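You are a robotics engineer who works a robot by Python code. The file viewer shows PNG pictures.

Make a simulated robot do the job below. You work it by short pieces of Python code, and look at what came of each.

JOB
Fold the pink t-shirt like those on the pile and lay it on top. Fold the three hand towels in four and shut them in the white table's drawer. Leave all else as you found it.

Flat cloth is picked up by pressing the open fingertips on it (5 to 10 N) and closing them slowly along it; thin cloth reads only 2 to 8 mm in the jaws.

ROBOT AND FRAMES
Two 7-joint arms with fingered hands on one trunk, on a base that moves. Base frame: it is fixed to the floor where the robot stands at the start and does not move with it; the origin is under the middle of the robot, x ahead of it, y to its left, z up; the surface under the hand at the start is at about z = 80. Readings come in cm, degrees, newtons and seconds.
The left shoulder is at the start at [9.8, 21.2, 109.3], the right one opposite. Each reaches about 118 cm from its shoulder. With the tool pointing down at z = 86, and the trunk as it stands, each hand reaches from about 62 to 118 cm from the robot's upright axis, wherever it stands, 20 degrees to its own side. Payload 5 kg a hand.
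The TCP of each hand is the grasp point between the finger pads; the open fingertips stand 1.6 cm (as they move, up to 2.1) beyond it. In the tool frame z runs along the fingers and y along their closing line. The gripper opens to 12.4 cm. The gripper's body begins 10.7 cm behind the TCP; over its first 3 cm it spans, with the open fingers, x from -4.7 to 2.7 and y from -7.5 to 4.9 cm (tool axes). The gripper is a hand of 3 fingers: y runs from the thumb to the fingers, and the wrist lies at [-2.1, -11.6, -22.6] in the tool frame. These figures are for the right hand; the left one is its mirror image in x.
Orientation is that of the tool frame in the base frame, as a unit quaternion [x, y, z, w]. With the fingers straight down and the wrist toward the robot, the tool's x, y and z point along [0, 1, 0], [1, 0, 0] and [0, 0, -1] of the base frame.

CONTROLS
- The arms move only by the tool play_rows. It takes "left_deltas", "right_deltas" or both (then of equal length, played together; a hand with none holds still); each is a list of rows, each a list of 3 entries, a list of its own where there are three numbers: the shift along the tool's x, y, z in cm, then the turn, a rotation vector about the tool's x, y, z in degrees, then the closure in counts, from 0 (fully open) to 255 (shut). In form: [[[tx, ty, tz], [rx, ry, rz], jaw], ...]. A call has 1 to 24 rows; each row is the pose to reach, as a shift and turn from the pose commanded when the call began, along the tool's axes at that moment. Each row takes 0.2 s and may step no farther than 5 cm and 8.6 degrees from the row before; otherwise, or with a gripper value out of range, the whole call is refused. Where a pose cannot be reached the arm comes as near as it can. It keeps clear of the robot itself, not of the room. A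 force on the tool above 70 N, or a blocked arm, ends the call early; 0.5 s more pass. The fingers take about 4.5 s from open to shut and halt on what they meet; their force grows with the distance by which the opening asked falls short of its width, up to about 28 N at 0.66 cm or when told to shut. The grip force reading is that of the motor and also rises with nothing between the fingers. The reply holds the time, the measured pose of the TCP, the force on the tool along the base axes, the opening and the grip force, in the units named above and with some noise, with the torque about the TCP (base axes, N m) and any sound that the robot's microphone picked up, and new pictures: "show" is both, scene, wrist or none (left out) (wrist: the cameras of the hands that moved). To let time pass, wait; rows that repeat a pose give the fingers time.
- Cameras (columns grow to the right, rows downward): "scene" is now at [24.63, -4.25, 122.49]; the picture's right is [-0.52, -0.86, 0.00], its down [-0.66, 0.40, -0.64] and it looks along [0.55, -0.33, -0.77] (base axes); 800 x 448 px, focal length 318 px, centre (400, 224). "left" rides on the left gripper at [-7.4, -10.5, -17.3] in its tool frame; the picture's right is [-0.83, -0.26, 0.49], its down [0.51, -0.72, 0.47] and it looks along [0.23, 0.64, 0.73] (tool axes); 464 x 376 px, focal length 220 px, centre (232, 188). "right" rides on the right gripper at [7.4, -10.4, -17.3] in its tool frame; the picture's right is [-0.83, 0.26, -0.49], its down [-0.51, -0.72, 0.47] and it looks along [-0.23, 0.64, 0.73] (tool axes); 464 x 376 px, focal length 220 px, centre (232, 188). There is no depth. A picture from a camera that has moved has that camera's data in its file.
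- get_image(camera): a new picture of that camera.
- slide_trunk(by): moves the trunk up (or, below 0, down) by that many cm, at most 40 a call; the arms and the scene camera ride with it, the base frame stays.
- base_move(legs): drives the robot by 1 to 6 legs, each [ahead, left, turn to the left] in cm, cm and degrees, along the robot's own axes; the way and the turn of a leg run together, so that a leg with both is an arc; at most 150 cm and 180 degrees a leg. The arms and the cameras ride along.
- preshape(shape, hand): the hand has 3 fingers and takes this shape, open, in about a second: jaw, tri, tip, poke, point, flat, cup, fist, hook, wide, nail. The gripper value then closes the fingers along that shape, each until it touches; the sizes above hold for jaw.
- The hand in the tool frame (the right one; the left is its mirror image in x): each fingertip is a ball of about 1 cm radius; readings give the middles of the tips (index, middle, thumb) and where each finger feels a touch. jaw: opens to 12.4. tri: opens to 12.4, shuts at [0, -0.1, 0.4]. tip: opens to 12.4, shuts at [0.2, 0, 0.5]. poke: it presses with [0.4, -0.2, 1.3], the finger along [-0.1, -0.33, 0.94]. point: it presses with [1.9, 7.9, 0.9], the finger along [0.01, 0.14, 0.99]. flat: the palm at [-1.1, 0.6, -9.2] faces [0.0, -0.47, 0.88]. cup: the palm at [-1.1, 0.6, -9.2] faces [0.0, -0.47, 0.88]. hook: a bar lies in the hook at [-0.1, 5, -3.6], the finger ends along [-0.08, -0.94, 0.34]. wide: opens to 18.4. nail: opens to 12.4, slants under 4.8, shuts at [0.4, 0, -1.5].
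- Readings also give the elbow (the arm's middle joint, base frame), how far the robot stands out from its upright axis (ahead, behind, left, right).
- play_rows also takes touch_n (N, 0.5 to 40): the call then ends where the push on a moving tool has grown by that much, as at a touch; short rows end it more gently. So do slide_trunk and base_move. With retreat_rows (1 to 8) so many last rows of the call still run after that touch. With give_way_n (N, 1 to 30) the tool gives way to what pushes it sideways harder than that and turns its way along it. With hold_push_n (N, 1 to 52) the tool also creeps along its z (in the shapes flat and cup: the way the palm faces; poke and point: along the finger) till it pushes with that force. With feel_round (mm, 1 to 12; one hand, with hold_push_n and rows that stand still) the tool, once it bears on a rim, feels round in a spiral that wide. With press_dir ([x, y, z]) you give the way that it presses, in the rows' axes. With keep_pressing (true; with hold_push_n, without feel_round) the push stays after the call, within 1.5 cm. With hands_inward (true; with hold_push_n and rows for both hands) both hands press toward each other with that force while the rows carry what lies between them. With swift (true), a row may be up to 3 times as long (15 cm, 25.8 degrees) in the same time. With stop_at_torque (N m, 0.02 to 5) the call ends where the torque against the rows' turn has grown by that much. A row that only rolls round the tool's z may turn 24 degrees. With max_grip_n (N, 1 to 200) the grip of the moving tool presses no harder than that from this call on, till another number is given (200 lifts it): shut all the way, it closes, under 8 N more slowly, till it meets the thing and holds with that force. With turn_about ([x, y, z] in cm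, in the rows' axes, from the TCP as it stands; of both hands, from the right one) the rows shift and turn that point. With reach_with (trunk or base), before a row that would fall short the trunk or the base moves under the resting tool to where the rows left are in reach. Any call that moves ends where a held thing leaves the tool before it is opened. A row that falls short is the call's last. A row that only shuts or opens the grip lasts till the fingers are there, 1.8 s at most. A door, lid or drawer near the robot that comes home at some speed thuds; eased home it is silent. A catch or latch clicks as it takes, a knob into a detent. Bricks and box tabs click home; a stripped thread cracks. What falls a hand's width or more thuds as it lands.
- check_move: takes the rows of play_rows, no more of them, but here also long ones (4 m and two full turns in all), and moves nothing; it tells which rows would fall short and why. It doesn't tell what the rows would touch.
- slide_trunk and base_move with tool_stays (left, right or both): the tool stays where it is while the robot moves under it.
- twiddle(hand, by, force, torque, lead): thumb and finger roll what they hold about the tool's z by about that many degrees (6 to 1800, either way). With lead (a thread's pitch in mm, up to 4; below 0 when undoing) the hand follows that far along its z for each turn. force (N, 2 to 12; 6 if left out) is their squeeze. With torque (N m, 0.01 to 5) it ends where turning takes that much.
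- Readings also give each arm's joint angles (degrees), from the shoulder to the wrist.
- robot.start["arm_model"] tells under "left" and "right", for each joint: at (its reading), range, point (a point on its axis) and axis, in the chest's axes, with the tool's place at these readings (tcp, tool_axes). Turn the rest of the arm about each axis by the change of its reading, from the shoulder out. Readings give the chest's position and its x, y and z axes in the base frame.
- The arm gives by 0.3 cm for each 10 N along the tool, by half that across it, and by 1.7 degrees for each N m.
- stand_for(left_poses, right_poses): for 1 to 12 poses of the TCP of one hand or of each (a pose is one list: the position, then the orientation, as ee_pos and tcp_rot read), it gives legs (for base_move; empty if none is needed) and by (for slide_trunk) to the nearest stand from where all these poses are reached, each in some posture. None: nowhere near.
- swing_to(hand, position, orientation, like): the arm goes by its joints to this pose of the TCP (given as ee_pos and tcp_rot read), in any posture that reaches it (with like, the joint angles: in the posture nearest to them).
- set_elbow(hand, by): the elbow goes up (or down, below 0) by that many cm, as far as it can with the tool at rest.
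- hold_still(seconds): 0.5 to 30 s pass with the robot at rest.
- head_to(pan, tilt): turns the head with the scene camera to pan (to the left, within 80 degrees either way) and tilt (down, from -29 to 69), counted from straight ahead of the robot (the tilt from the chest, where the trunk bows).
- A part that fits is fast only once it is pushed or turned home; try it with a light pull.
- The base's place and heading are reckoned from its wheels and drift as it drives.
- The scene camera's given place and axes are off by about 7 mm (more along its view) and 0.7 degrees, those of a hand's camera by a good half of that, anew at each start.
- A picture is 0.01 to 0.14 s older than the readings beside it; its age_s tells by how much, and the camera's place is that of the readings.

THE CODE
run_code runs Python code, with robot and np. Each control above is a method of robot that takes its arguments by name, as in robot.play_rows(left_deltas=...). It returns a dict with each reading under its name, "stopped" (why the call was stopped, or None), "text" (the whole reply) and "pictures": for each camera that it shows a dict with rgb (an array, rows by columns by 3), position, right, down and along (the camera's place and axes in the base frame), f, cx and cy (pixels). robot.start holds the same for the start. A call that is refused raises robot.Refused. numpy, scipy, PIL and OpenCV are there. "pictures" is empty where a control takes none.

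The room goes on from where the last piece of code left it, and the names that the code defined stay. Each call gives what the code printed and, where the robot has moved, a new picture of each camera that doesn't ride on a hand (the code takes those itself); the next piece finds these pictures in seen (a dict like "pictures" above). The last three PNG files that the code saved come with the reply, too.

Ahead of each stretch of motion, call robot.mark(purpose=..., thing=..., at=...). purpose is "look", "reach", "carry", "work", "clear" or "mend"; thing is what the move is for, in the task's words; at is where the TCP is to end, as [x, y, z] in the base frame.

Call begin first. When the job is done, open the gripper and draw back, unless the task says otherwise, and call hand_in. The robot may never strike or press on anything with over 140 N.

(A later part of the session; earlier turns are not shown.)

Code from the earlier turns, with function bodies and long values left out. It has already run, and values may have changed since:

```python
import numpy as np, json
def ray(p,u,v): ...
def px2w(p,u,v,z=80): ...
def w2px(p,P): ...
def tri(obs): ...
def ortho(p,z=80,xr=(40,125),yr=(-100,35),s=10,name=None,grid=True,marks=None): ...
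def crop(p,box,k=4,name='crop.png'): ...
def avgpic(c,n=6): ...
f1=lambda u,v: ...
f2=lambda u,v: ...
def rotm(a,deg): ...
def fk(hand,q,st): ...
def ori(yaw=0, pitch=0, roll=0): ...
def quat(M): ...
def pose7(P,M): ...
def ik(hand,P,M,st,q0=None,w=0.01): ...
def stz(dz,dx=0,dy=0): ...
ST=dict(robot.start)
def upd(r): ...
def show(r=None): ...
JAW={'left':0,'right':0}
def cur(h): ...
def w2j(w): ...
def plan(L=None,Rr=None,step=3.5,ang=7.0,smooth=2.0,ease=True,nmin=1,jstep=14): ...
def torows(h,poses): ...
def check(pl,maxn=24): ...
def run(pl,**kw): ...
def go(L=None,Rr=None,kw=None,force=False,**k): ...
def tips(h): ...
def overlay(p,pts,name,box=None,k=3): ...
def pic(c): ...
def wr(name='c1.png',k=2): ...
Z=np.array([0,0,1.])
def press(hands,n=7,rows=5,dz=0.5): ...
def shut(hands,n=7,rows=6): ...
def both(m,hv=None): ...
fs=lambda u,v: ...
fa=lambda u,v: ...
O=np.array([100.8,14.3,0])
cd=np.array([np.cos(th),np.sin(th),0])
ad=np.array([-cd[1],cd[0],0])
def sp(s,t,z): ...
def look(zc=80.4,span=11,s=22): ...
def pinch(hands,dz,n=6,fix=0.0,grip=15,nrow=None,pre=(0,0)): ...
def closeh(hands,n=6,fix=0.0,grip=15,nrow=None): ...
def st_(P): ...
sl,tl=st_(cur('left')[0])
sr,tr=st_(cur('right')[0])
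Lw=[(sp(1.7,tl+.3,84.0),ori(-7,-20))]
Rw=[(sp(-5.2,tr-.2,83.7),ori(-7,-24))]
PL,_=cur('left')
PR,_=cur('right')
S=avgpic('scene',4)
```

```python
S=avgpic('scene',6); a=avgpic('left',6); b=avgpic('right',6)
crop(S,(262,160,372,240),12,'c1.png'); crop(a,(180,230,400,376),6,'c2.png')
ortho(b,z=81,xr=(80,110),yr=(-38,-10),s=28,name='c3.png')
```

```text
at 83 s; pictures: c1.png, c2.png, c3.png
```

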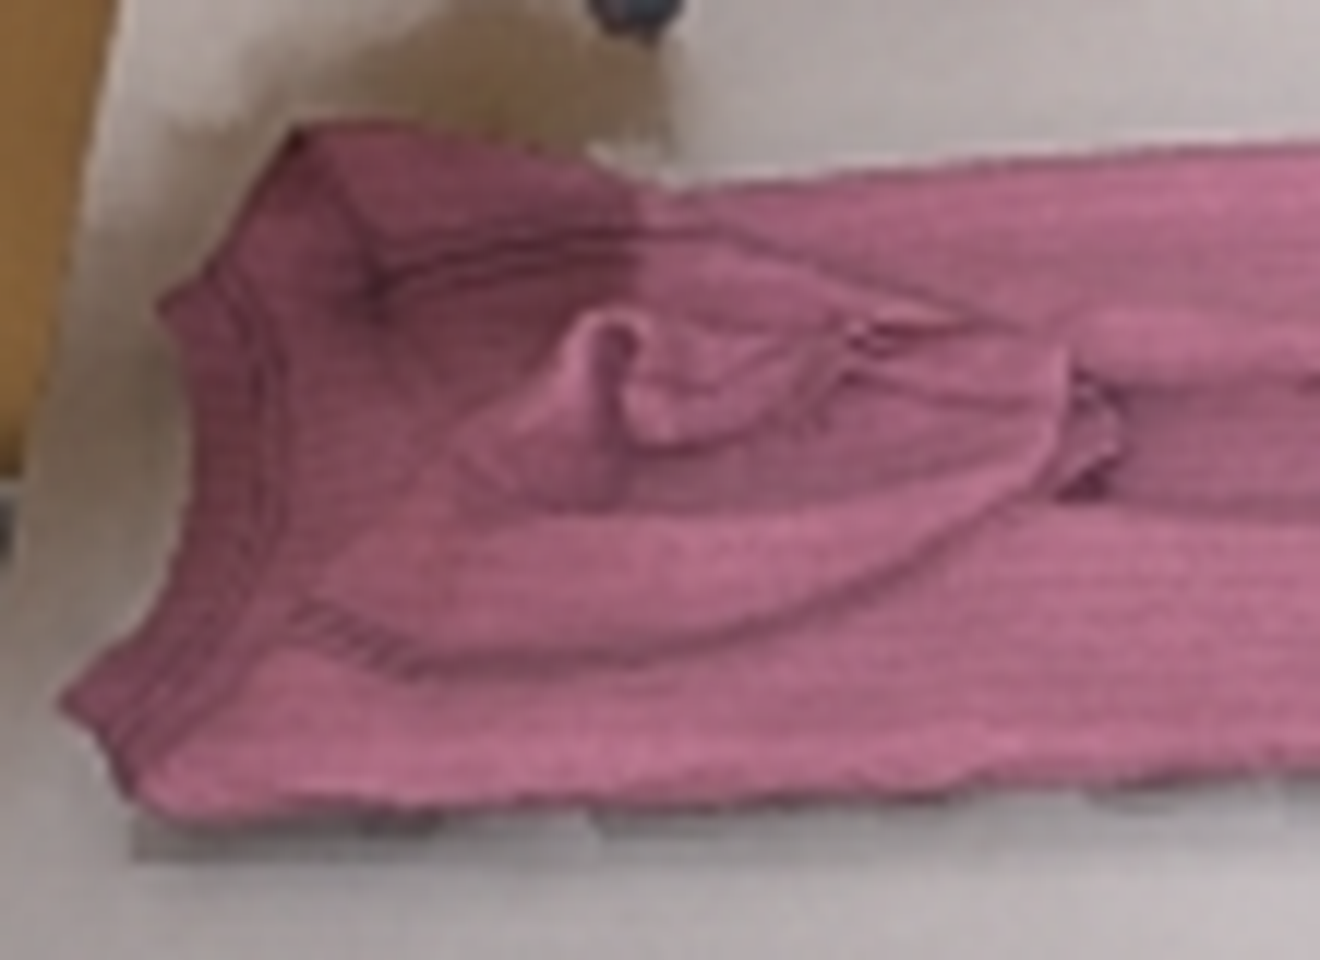

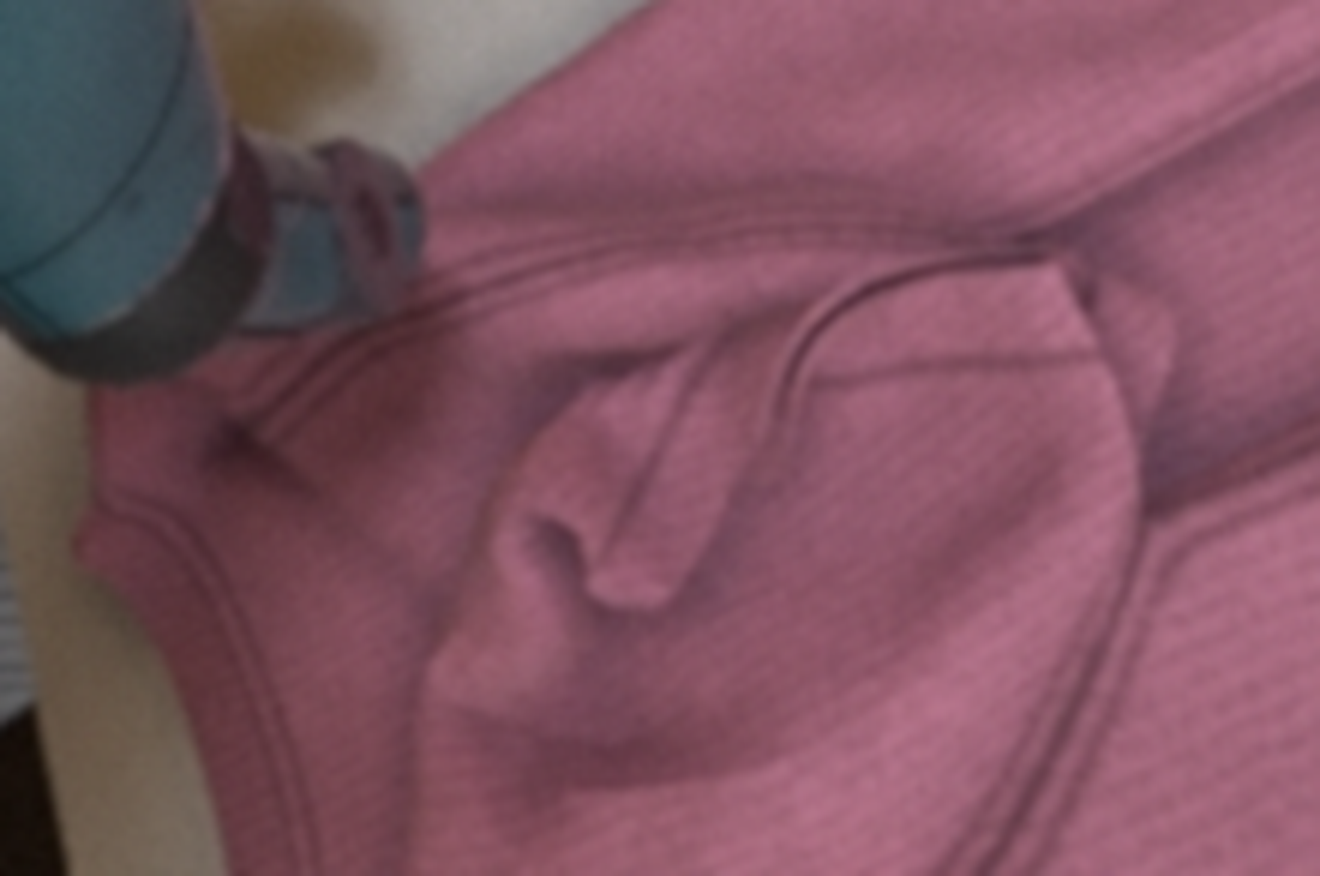

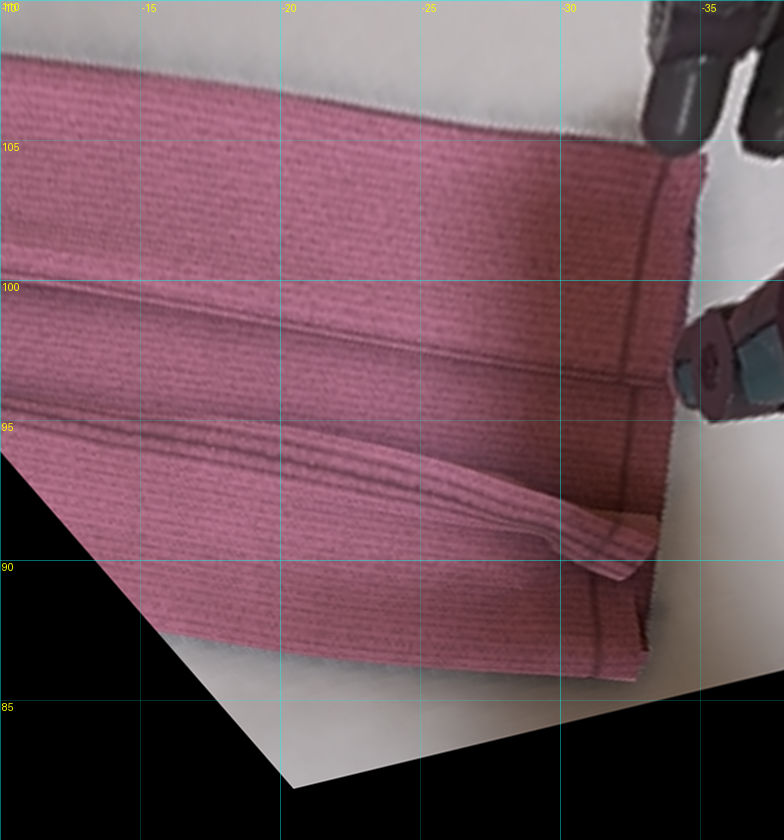

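```python
def stb(dx=0,dy=0,rot=0):
    s=dict(ST); b=np.array(ST['robot x, y, heading'][:2]+[0.]); Q=rotm([0,0,1],rot)
    s['chest position']=b+Q@(np.array(ST['chest position'])-b)+[dx,dy,0]; s['chest axes']=(Q@np.array(ST['chest axes']).T).T; return s
def seq(h,lst,s=None,q=None):
    s=s or ST; q=np.array(ST[h+'_joint angles']) if q is None else q
    for P,M in lst:
        q,e,pts=ik(h,np.array(P,float),M,s,q); print(' ',h,np.round(P,0),q.round(0),'err',round(e,1),'el',pts[3].round(0))
for dx in (0,8):
    s=stb(dx); print('dx',dx)
    seq('left',[(sp(5.5,-20,90),ori(-50)),(sp(5.5,-45.9,82),ori(-97)),(sp(5.5,-25,99),ori(-97,12)),(sp(5.5,-6,85),ori(-97,25))],s)
    seq('right',[(sp(-5.5,-45,90),ori(40)),(sp(-5.5,-45.9,82),ori(83)),(sp(-5.5,-25,99),ori(83,0)),(sp(-5.5,-6,85),ori(83,-15))],s)
    print(' carry')
    seq('left',[(sp(0,-22,85),ori(-50)),(sp(0,-22,82),ori(-97)),((85,-30,110),ori(-50)),((82,-47,109),ori(-3)),((62,-47,87),ori(-3,0)),((62,-47,87),ori(-3,25))],s)
    seq('right',[(sp(0,-22,85),ori(40)),(sp(0,-22,82),ori(83)),((85,-30,110),ori(130)),((82,-47,109),ori(177)),((62,-47,87),ori(177,0)),((62,-47,87),ori(177,-25))],s)
```

```text
dx 0
  left [104.  -6.  90.] [ 88.  22. -61.  74.  66. -62.  -8.] err 0.0 el [ 64.  31. 107.]
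  left [101. -32.  82.] [ 94. -17. -53.  17.  79. -70. -75.] err 0.3 el [ 65.  -1. 113.]
  left [103. -11.  99.] [ 92.   9. -43.  51.  90. -86. -67.] err 0.0 el [ 67.  21. 110.]
  left [106.   8.  85.] [  92.   12.  -35.   17.   98.  -93. -102.] err 0.1 el [ 67.  24. 111.]
  right [ 90. -30.  90.] [ 71.  54. -48. 103.  68. -62.  -2.] err 0.0 el [ 46. -63. 107.]
  right [ 90. -31.  82.] [ 69.  45. -45.  84.  91. -75. -61.] err 0.0 el [ 49. -58. 103.]
  right [ 92. -10.  99.] [ 85.  31. -50.  89.  85. -81. -37.] err 0.0 el [ 60. -48. 107.]
  right [95.  9. 85.] [ 88.   7. -65.  66.  69. -78. -33.] err 0.0 el [ 66. -29. 106.]
 carry
  left [98. -8. 85.] [ 84.  26. -65.  83.  62. -59.  -1.] err 0.0 el [ 61.  34. 105.]
  left [98. -8. 82.] [ 84.  16. -58.  60.  87. -76. -66.] err 0.0 el [ 64.  26. 104.]
  left [ 85 -30 110] [ 89.   1. -51.  95.  47. -92.  19.] err 0.0 el [ 66.  15. 108.]
  left [ 82 -47 109] [  96.  -21.  -64.   75.   24. -105.   69.] err 0.0 el [ 64.  -4. 114.]
  left [ 62 -47  87] [  76.  -18.  -85.   92.   14. -109.   87.] err 0.0 el [57. -2. 99.]
  left [ 62 -47  87] [  80.  -19. -100.   95.   -5. -112.   96.] err 0.0 el [ 58.  -3. 101.]
  right [98. -8. 85.] [ 79.  29. -59.  88.  53. -62.   8.] err 0.0 el [ 58. -47. 103.]
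  right [98. -8. 82.] [ 79.  22. -52.  69.  80. -72. -52.] err 0.0 el [ 61. -42. 102.]
  right [ 85 -30 110] [  94.   43.  -50.   85.  112. -113.  -81.] err 0.0 el [ 58. -57. 116.]
  right [ 82 -47 109] [ 138.   51. -120.   82.  124. -113. -149.] err 0.1 el [ 53. -62. 138.]
  right [ 62 -47  87] [ 128.   69. -128.  112.  110.  -92. -140.] err 0.0 el [ 42. -70. 129.]
  right [ 62 -47  87] [ 130.   82. -127.  128.   87.  -79. -132.] err 0.0 el [ 32. -73. 127.]
dx 8
  left [104.  -6.  90.] [ 86.  29. -64.  90.  63. -63.   3.] err 0.0 el [ 69.  37. 107.]
  left [101. -32.  82.] [ 86.  -3. -64.  54.  80. -69. -53.] err 0.0 el [ 73.  11. 105.]
  left [103. -11.  99.] [ 87.  19. -50.  73.  95. -80. -55.] err 0.0 el [ 72.  29. 107.]
  left [106.   8.  85.] [ 76.  26. -39.  56. 106. -86. -85.] err 0.0 el [ 66.  35. 101.]
  right [ 90. -30.  90.] [ 67.  63. -50. 116.  67. -58.   5.] err 0.0 el [ 49. -67. 110.]
  right [ 90. -31.  82.] [ 64.  54. -47.  98.  93. -69. -56.] err 0.0 el [ 51. -63. 105.]
  right [ 92. -10.  99.] [ 82.  37. -51. 103.  85. -79. -29.] err 0.0 el [ 65. -53. 107.]
  right [95.  9. 85.] [ 85.  13. -68.  82.  67. -79. -22.] err 0.0 el [ 72. -34. 104.]
 carry
  left [98. -8. 85.] [ 82.  32. -69.  97.  57. -59.  10.] err 0.0 el [ 67.  39. 105.]
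  left [98. -8. 82.] [ 80.  24. -62.  79.  87. -72. -55.] err 0.0 el [ 68.  33. 103.]
  left [ 85 -30 110] [ 88.   3. -55. 106.  47. -96.  29.] err 0.0 el [ 74.  16. 107.]
  left [ 82 -47 109] [  95.  -21.  -67.   85.   26. -113.   76.] err 0.0 el [ 72.  -4. 113.]
  left [ 62 -47  87] [  81.  -20.  -94.   98.   22. -113.  101.] err 0.0 el [ 67.  -4. 102.]
  left [ 62 -47  87] [  84.  -21. -107.  100.    3. -113.  105.] err 3.1 el [ 67.  -4. 103.]
  right [98. -8. 85.] [ 75.  35. -60. 101.  49. -64.  17.] err 0.0 el [ 63. -51. 102.]
  right [98. -8. 82.] [ 75.  30. -55.  86.  79. -70. -43.] err 0.0 el [ 65. -47. 101.]
  right [ 85 -30 110] [  87.   48.  -42.   99.  115. -112.  -73.] err 0.0 el [ 61. -60. 113.]
  right [ 82 -47 109] [ 139.   61. -117.   97.  124. -113. -141.] err 0.1 el [ 55. -66. 136.]
  right [ 62 -47  87] [ 127.   78. -128.  123.  105.  -93. -135.] err 0.0 el [ 43. -72. 127.]
  right [ 62 -47  87] [ 128.   92. -127.  137.   82.  -83. -131.] err 0.0 el [ 32. -74. 125.]
at 83 s; pictures: none, as the robot has not moved
```

```python
robot.mark(purpose='reach',thing='pink t-shirt',at=list(sp(6.3,-45.3,84)))
Lw=[((99,-10,91.5),ori(-55),w2j(4)),((90.5,-25,88.5),ori(-90),w2j(4)),(sp(-6.3,-45.3,84),ori(-97,0),w2j(4))]
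Rw=[((100,-32,90),ori(55),w2j(4)),((101.4,-31.6,87),ori(83),w2j(4)),(sp(6.3,-45.3,84.2),ori(83,1.2),w2j(4))]
r=go(Lw,Rw,step=3,smooth=1.5,ang=7.5)
look(zc=80.9); a,b=wr()
```

```text
left [88.84, -29.74, 84.04] F [-3.7, -1.3, 0.9] w 3.94 g 0.0 q [87.6, 4.5, -70.5, 66.8, 83.8, -66.1, -45.3] el [65.49, 16.6, 105.71]
right [101.57, -31.42, 84.29] F [0.0, 0.5, 1.2] w 3.76 g 0.1 q [83.5, 34.9, -51.4, 57.8, 94.5, -78.2, -72.6] el [58.39, -51.21, 107.3]
at 87 s; pictures: scene, c3.png, c1.png
```

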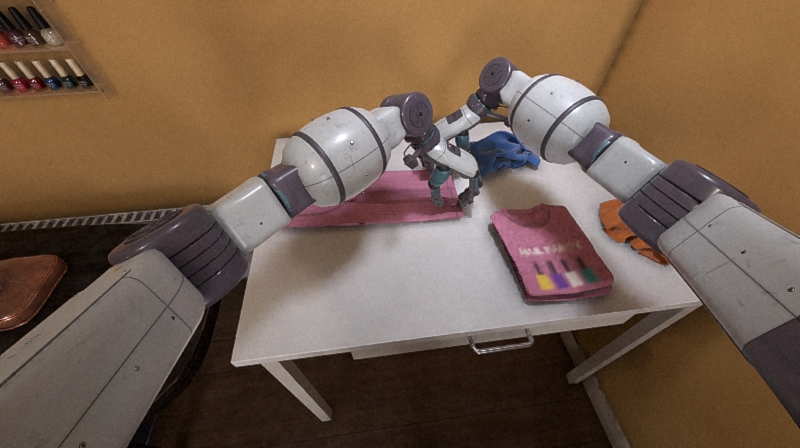

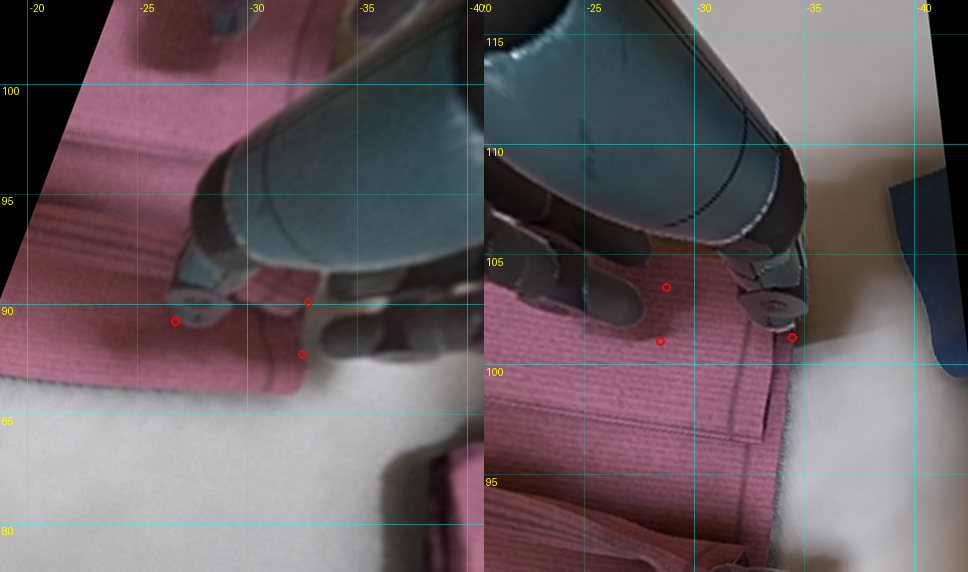

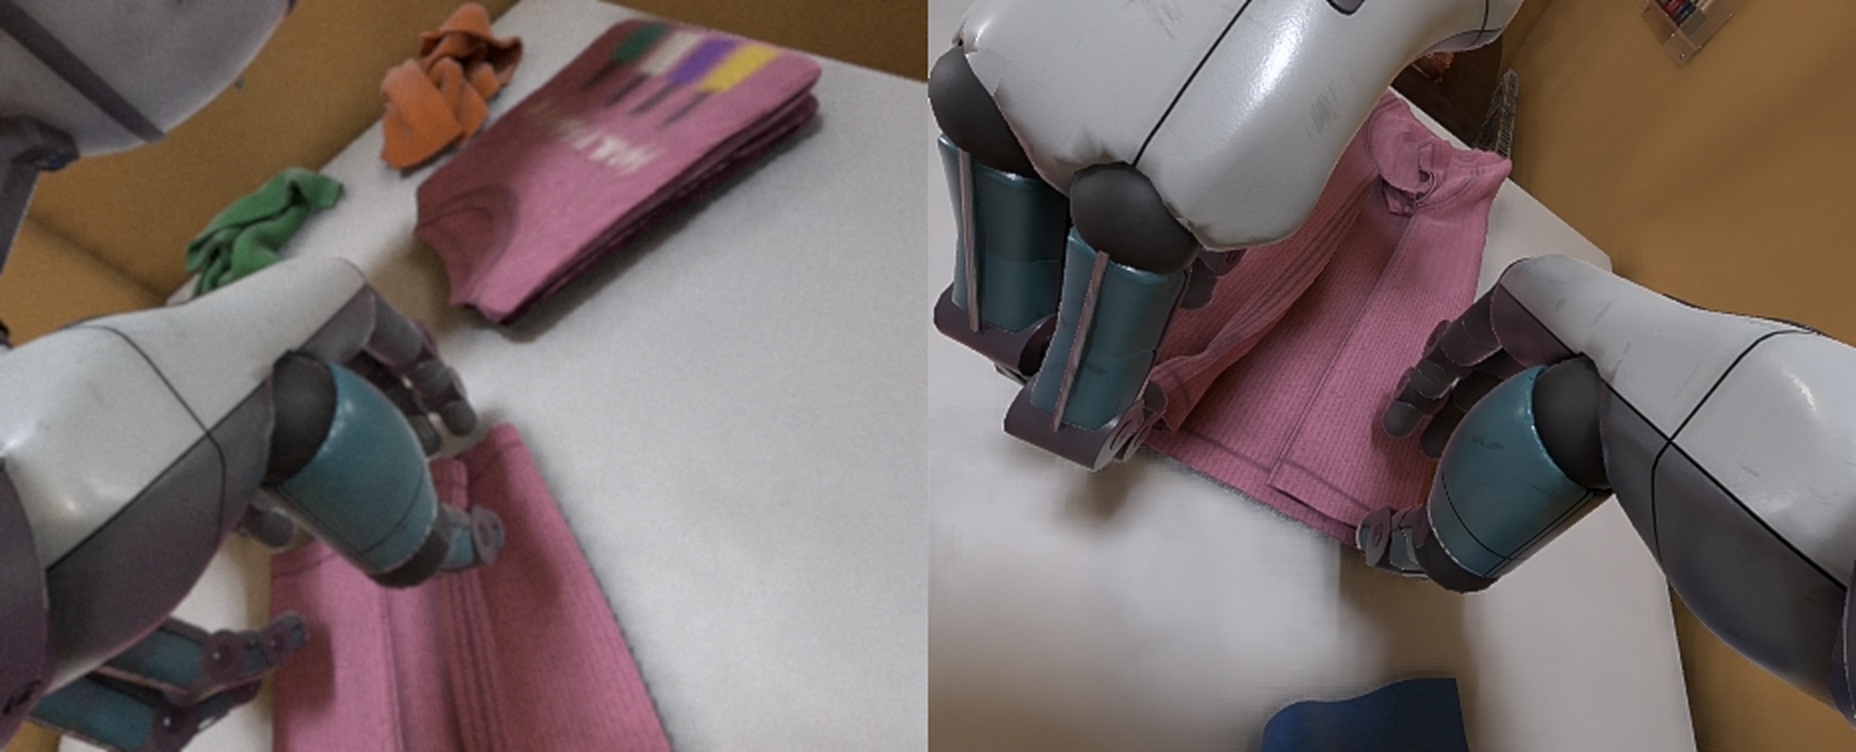

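```python
def pressh(par,n=7,rows=6):
    # par: {hand:(dx,dy,dz)} in tool axes
    d={h+'_deltas':[[[p[0],p[1],p[2]*k],[0,0,0],int(round(JAW[h]))] for k in [0.5]+[1]*(rows-1)] for h,p in par.items()}
    r=upd(robot.play_rows(hold_push_n=n,**d)); show(r); print([(h,ST[h+'_torque']) for h in par]); return r
def closeh(fix,n=6,grip=15,nrow=None):
    hands=list(fix)
    N=nrow or int(max((255-JAW[h])/11 for h in hands))+1
    d={}
    for h in hands:
        w=ST[h+'_width']-0.9
        d[h+'_deltas']=[[[0,round(fix[h]*w/2*min(1,k/(N-1)),3),0],[0,0,0],int(round(JAW[h]+(255-JAW[h])*k/N))] for k in range(1,N+1)]
        d[h+'_deltas']+=[d[h+'_deltas'][-1]]*2
    kw=dict(max_grip_n=grip)
    if n: kw['hold_push_n']=n
    r=upd(robot.play_rows(**d,**kw))
    for h in hands: JAW[h]=255
    show(r); print([(h,ST[h+'_fingertips']) for h in hands]); return r
robot.mark(purpose='work',thing='pink t-shirt',at=list(sp(6.3,-43.3,82.3)))
r=pressh({'left':(0,-0.6,1.7),'right':(0,0.8,1.4)},7,7)
```

```text
left [88.88, -29.19, 81.9] F [-2.0, -0.5, 6.5] w 4.09 g 0.0 q [86.1, 4.6, -70.4, 65.8, 83.3, -65.2, -47.2] el [64.9, 16.7, 104.61]
right [101.57, -30.57, 82.43] F [-0.7, 0.5, 6.4] w 3.94 g 0.1 q [82.5, 33.7, -51.4, 56.7, 93.8, -77.1, -73.3] el [58.48, -50.3, 106.41]
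[('left', [0.2, -0.47, 0.19]), ('right', [-0.26, -0.02, -0.01])]
at 89 s; pictures: scene
```

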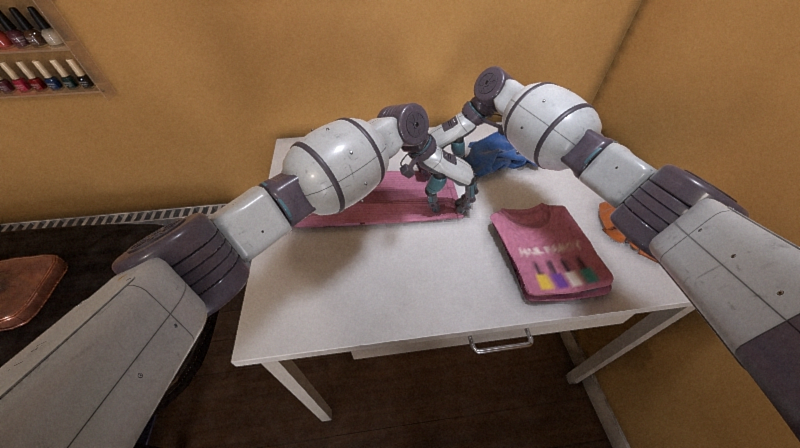

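```python
r=closeh({'left':-1,'right':1},n=7,grip=18)
a,b=wr()
```

```text
left [89.04, -27.77, 81.84] F [-3.8, -2.9, 8.2] w 0.99 g 18.2 q [85.7, 6.1, -69.9, 66.8, 83.6, -65.6, -47.7] el [64.79, 17.89, 104.4]
right [101.79, -29.19, 82.22] F [-0.9, -1.3, 8.3] w 1.45 g 18.4 q [82.5, 32.7, -51.4, 56.6, 93.2, -76.6, -72.7] el [58.89, -49.59, 106.2]
[('left', [[-0.86, 1.28, 0.39], [1.59, 1.25, 0.38], [-0.2, -0.82, 0.12]]), ('right', [[0.75, 1.28, 0.32], [-1.52, 1.41, 0.28], [0.05, -0.97, 0.1]])]
at 92 s; pictures: scene, c1.png
```

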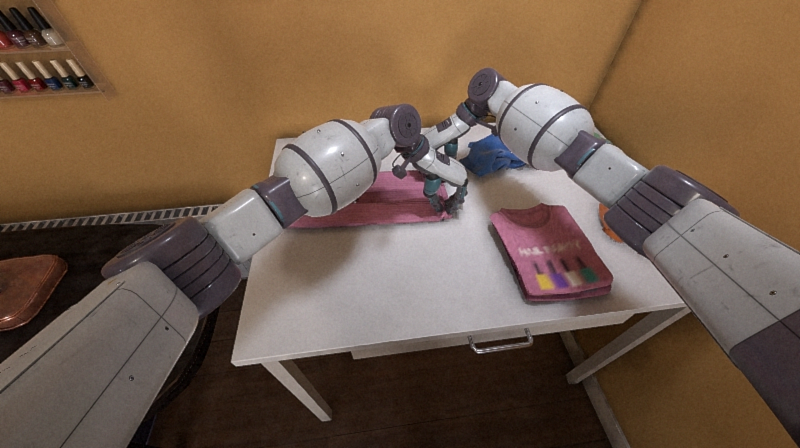

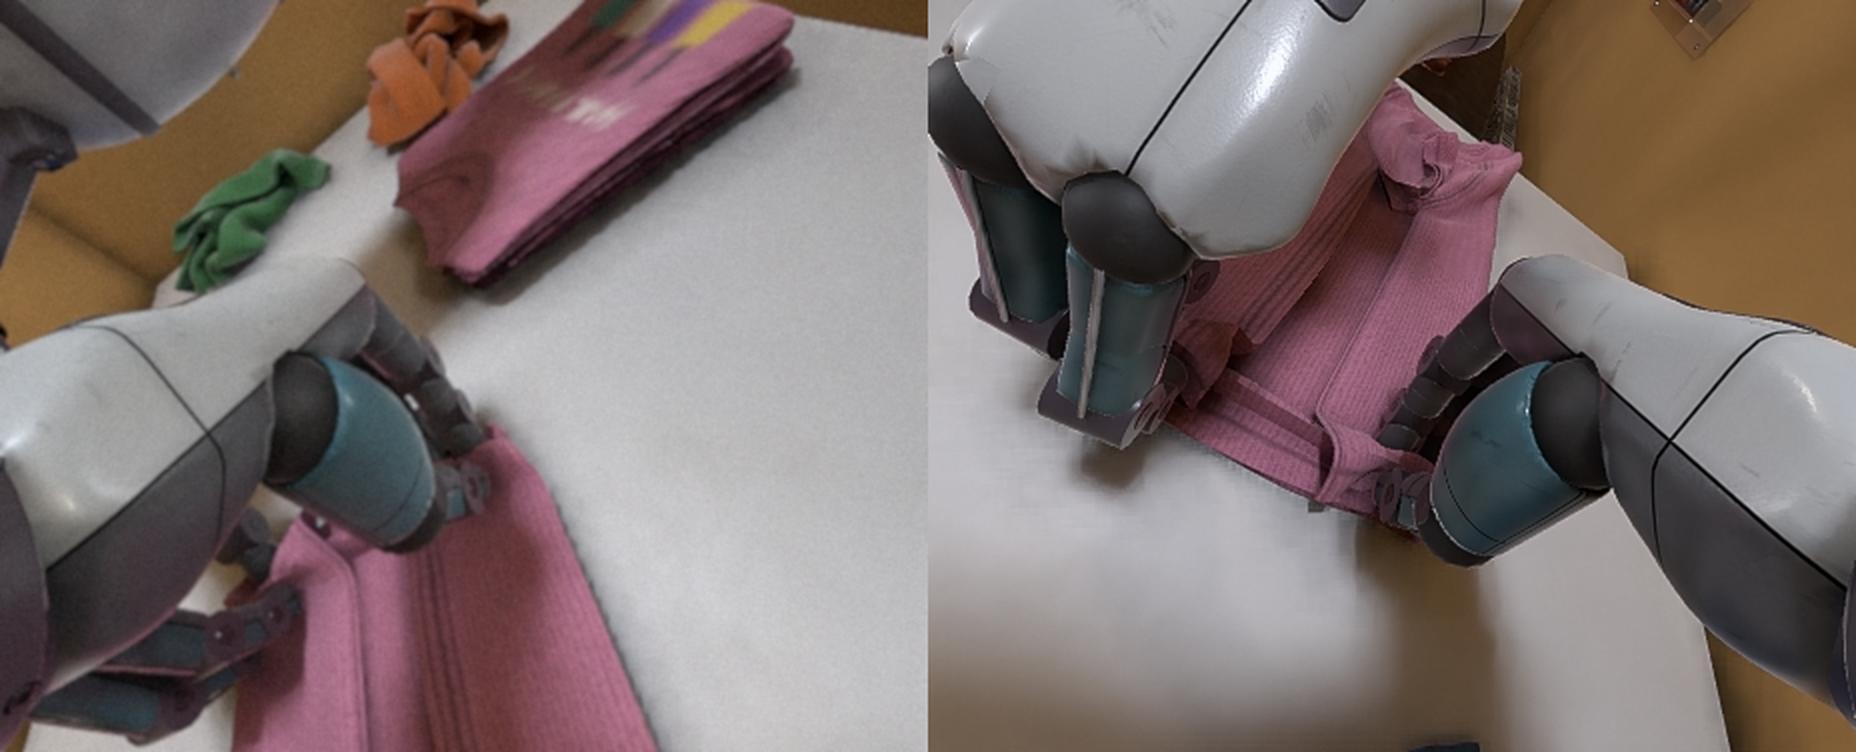

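```python
sl,tl=st_(cur('left')[0]); sr,tr=st_(cur('right')[0]); print(sl,tl,sr,tr)
arc=[(-41,86.5,0),(-34,94.5,3),(-25,98,7),(-15,94.5,10),(-8,87.5,12)]
Lw=[(sp(sl,t,z),ori(-97,p*1.8)) for t,z,p in arc]
Rw=[(sp(sr,t,z+0.4),ori(83,-p)) for t,z,p in arc]
robot.mark(purpose='work',thing='pink t-shirt',at=list(Rw[-1][0]))
r=go(Lw,Rw,step=2.3,smooth=2)
a,b=wr(); S=avgpic('scene',3); ortho(S,z=81.5,xr=(75,120),yr=(-42,22),s=20,name='c2.png')
```

```text
-6.4699094630608105 -43.2009579933107 6.357836841950671 -43.03415051666681
left [93.48, 7.3, 87.15] F [-3.2, -0.8, 0.8] w 0.48 g 18.0 q [76.0, 33.4, -47.3, 70.0, 110.5, -79.0, -77.5] el [56.09, 40.4, 102.59]
right [106.11, 5.63, 87.54] F [0.1, 0.5, 0.9] w 0.73 g 17.9 q [97.5, -1.0, -64.1, 35.0, 79.0, -74.5, -53.5] el [68.42, -21.98, 113.89]
at 97 s; pictures: scene, c1.png, c2.png
```

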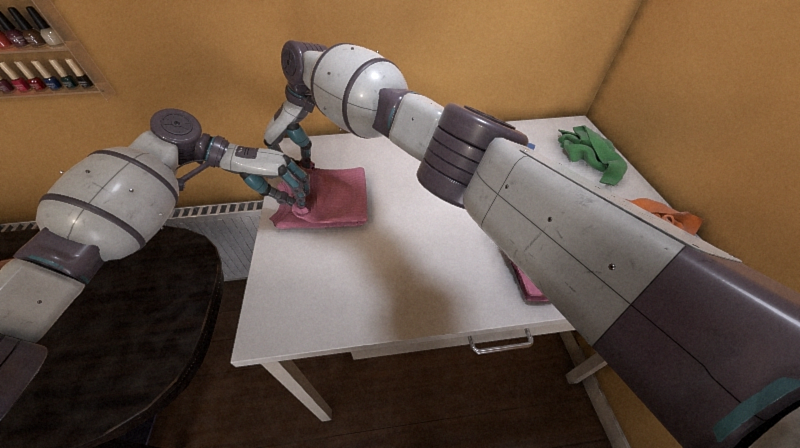

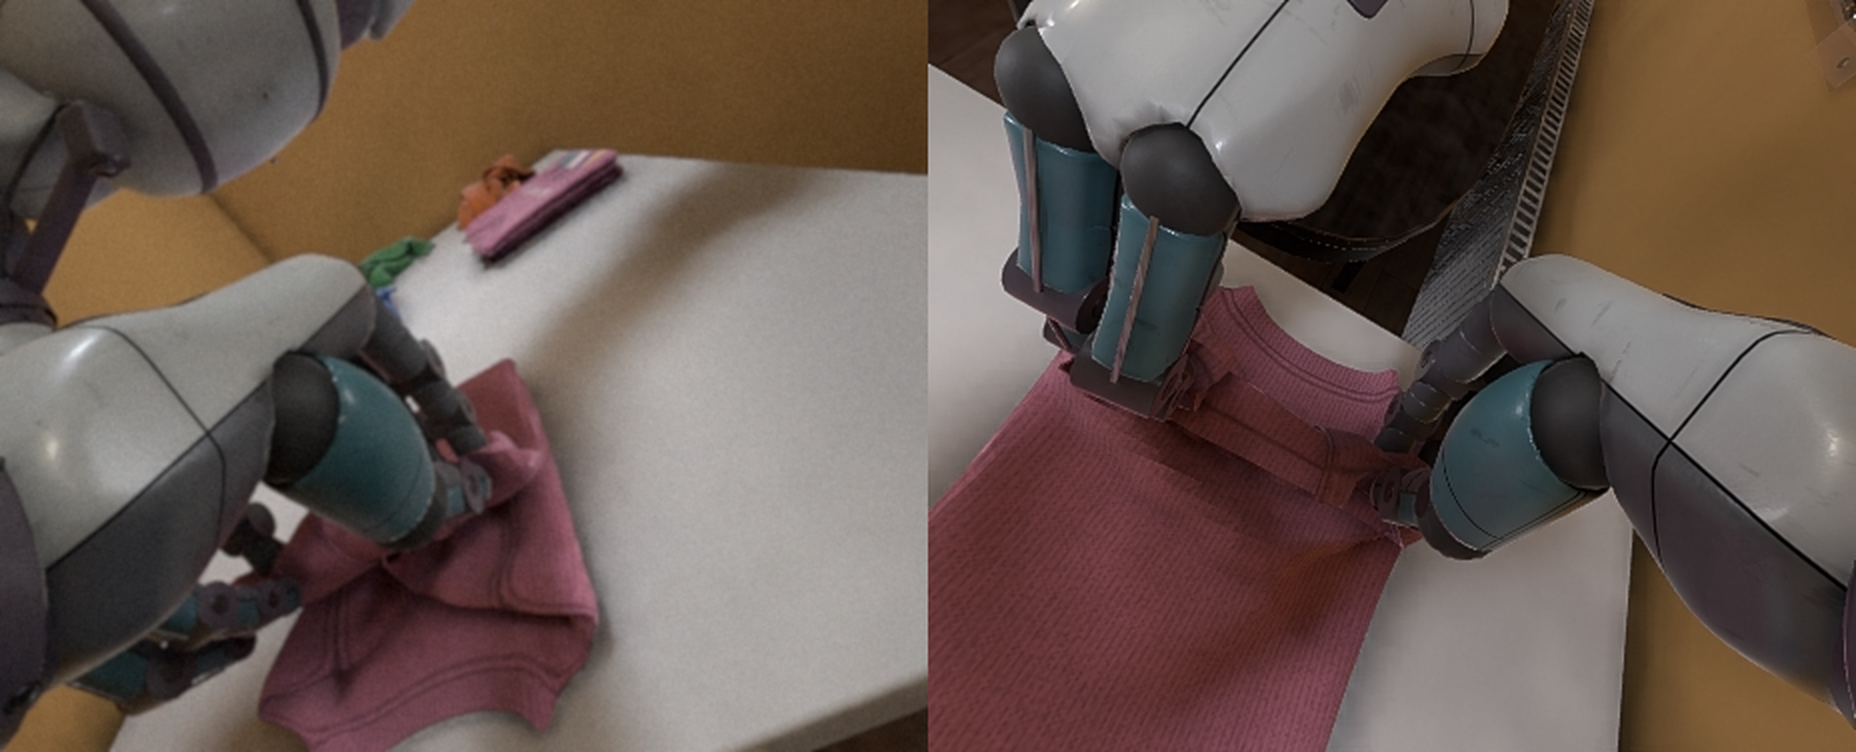

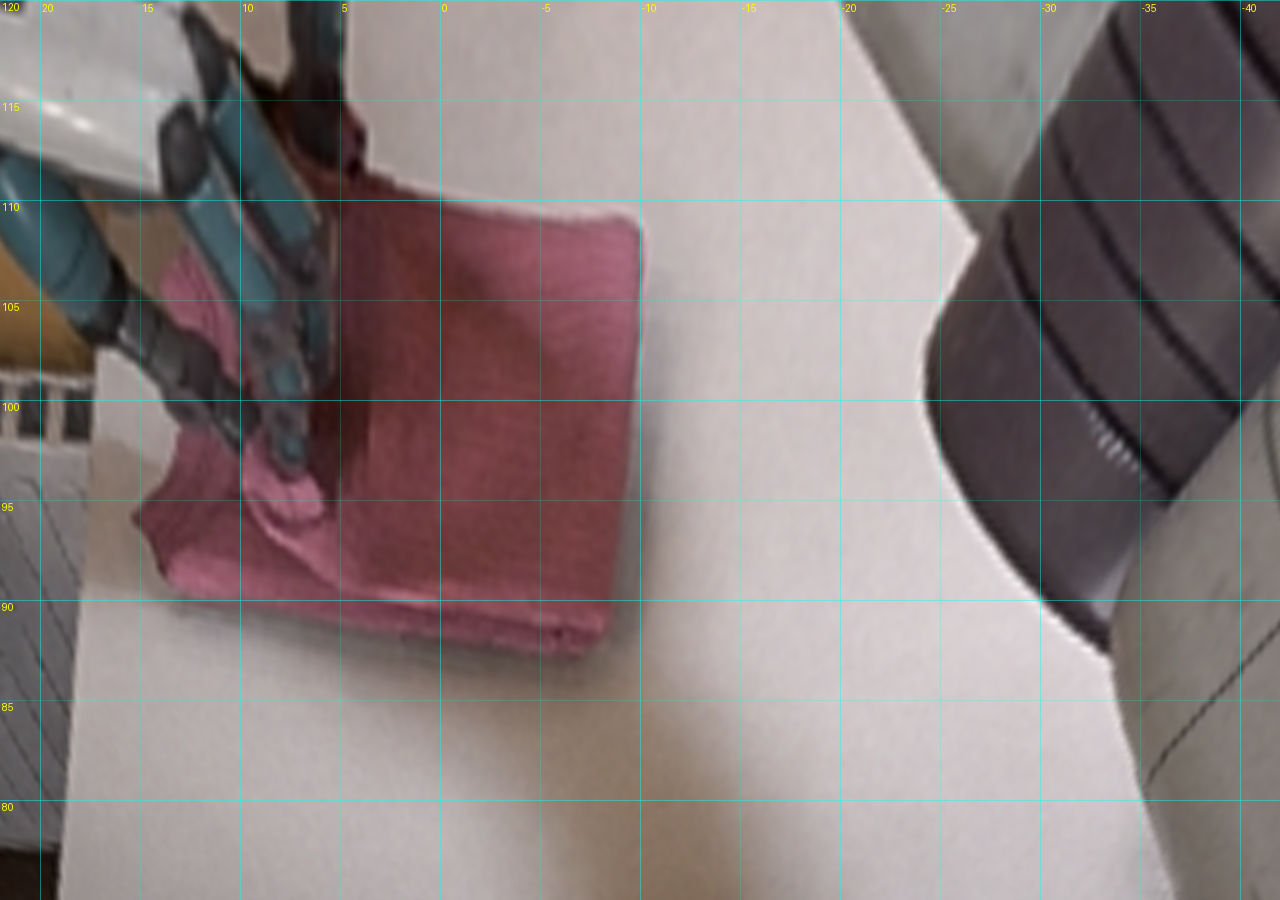

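```python
Lw=[(sp(sl,-6.3,85.6),ori(-97,12)),(sp(sl,-5.0,85.6),ori(-97,0),w2j(3.2))]
Rw=[(sp(sr,-6.3,86.0),ori(83,-6)),(sp(sr,-5.0,86.0),ori(83,3),w2j(3.2))]
robot.mark(purpose='work',thing='pink t-shirt',at=list(Rw[-1][0]))
r=go(Lw,Rw,step=1.2,smooth=0.3,ang=4,jstep=11)
a,b=wr(); S=avgpic('scene',4); crop(S,(255,150,385,240),10,'c2.png')
```

```text
left [93.76, 10.14, 85.6] F [-3.6, -1.5, 0.8] w 3.1 g 0.1 q [82.1, 35.3, -56.8, 75.1, 95.8, -79.3, -68.2] el [57.71, 41.39, 106.3]
right [106.52, 8.55, 86.06] F [-0.3, 0.6, 1.0] w 3.06 g 0.0 q [92.4, 0.7, -56.7, 37.2, 84.5, -67.6, -60.3] el [67.41, -23.7, 110.31]
at 99 s; pictures: scene, c1.png, c2.png
```

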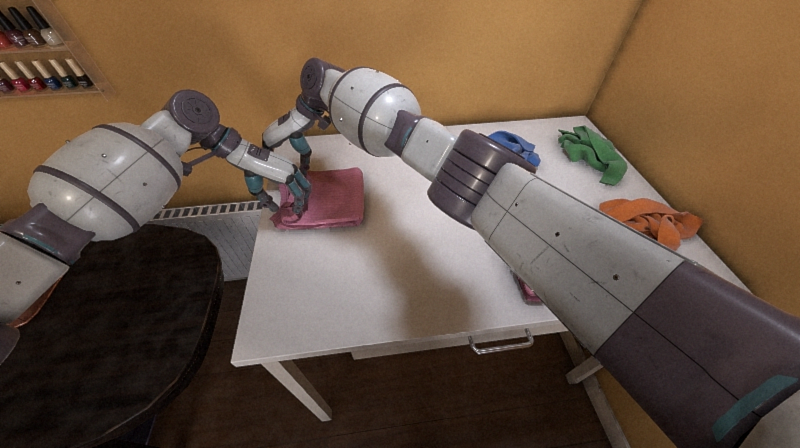

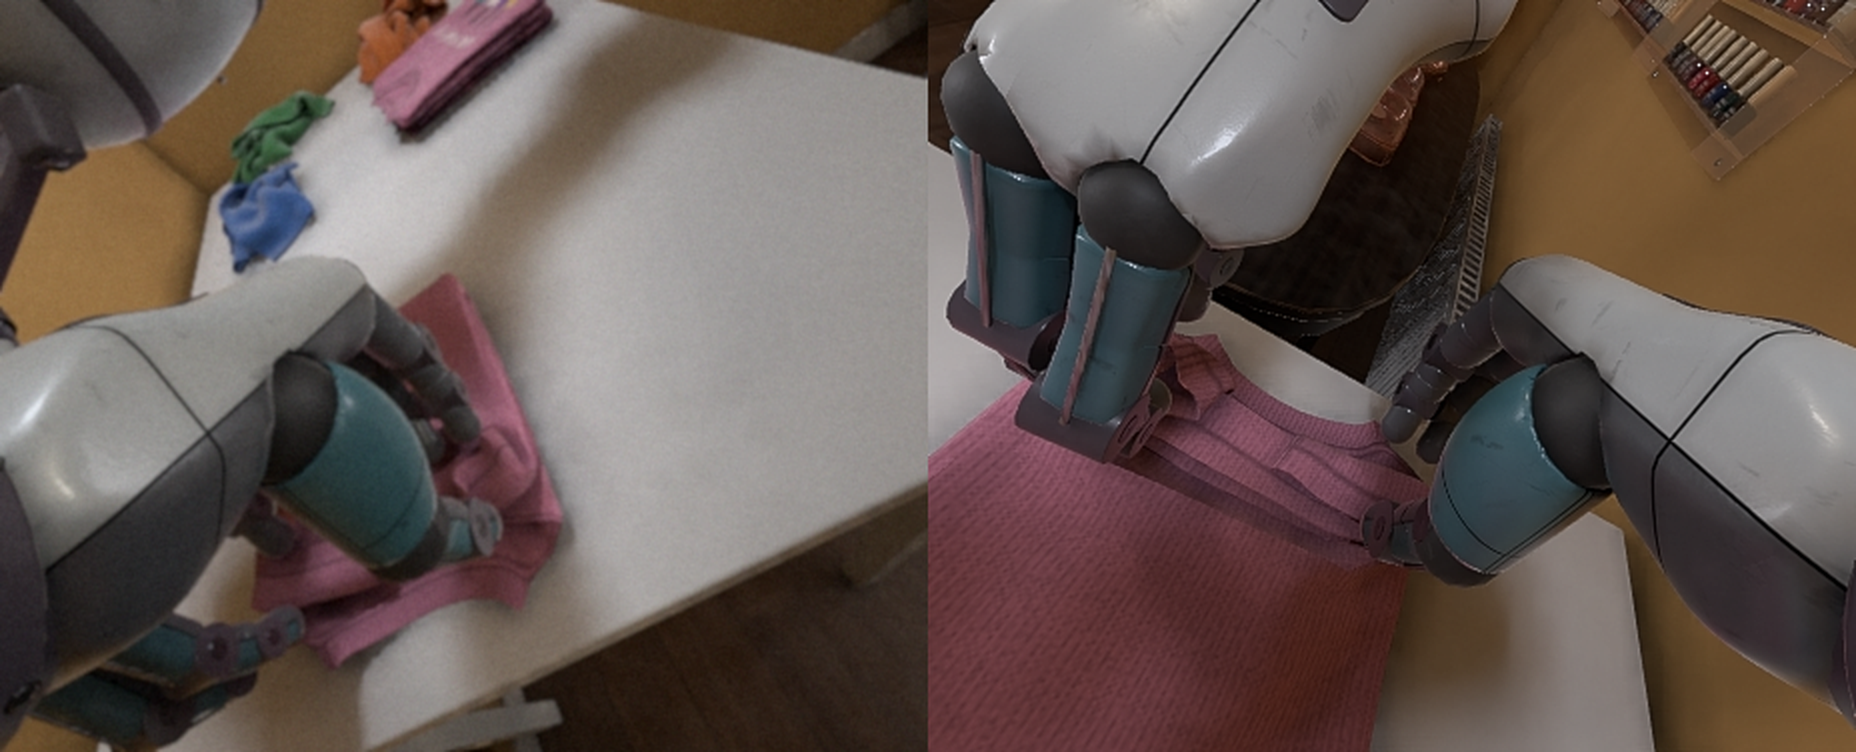

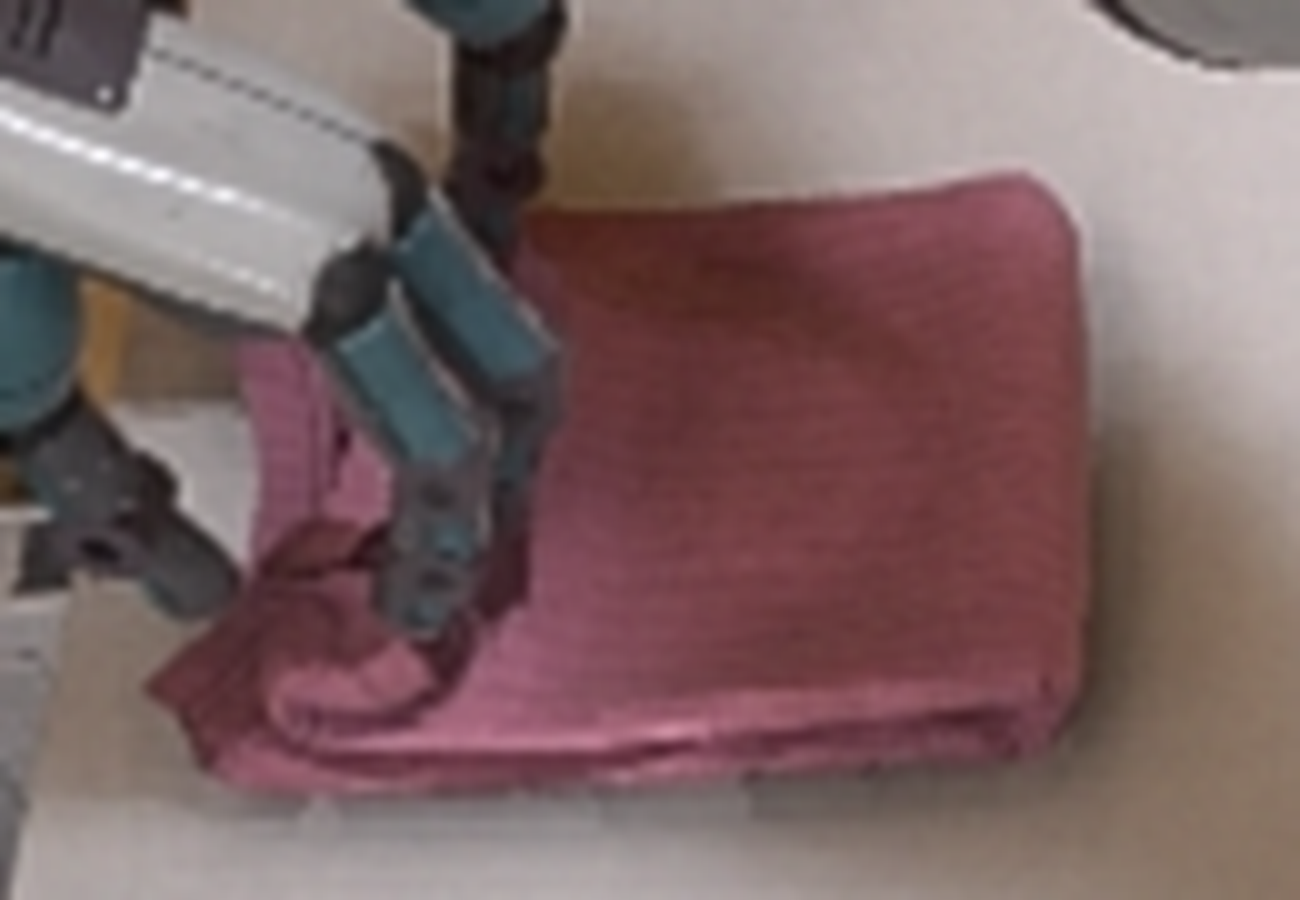

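```python
Ml=ori(-97,-20); Mr=ori(83,20)
Lw=[(sp(sl,-7.4,86.7),ori(-97,-14)),(sp(sl,-8.2,85.0),Ml),(sp(sl,-3,84.9),Ml),(sp(sl,2.3,84.7),Ml),(sp(sl-.5,3,88.5),Ml)]
Rw=[(sp(sr,-7.4,87.2),ori(83,15)),(sp(sr,-8.2,85.6),Mr),(sp(sr,-3,85.5),Mr),(sp(sr-.3,2.3,85.3),Mr),(sp(sr-1.3,2.5,89),Mr)]
robot.mark(purpose='work',thing='pink t-shirt',at=list(Rw[-1][0]))
r=go(Lw,Rw,step=1.3,smooth=0.4,ang=5)
a,b=wr(); S=avgpic('scene',4); crop(S,(255,150,385,240),10,'c2.png')
```

```text
left [94.29, 18.09, 88.49] F [-3.4, -2.1, 0.8] w 3.12 g 0.0 q [90.1, 38.7, -65.3, 78.8, 84.5, -86.3, -62.1] el [58.7, 43.6, 111.48]
right [106.18, 16.16, 89.04] F [-0.1, 0.4, 0.9] w 3.23 g 0.0 q [91.0, 0.0, -57.1, 37.8, 101.6, -58.4, -67.9] el [66.91, -23.1, 109.11]
at 103 s; pictures: scene, c1.png, c2.png
```

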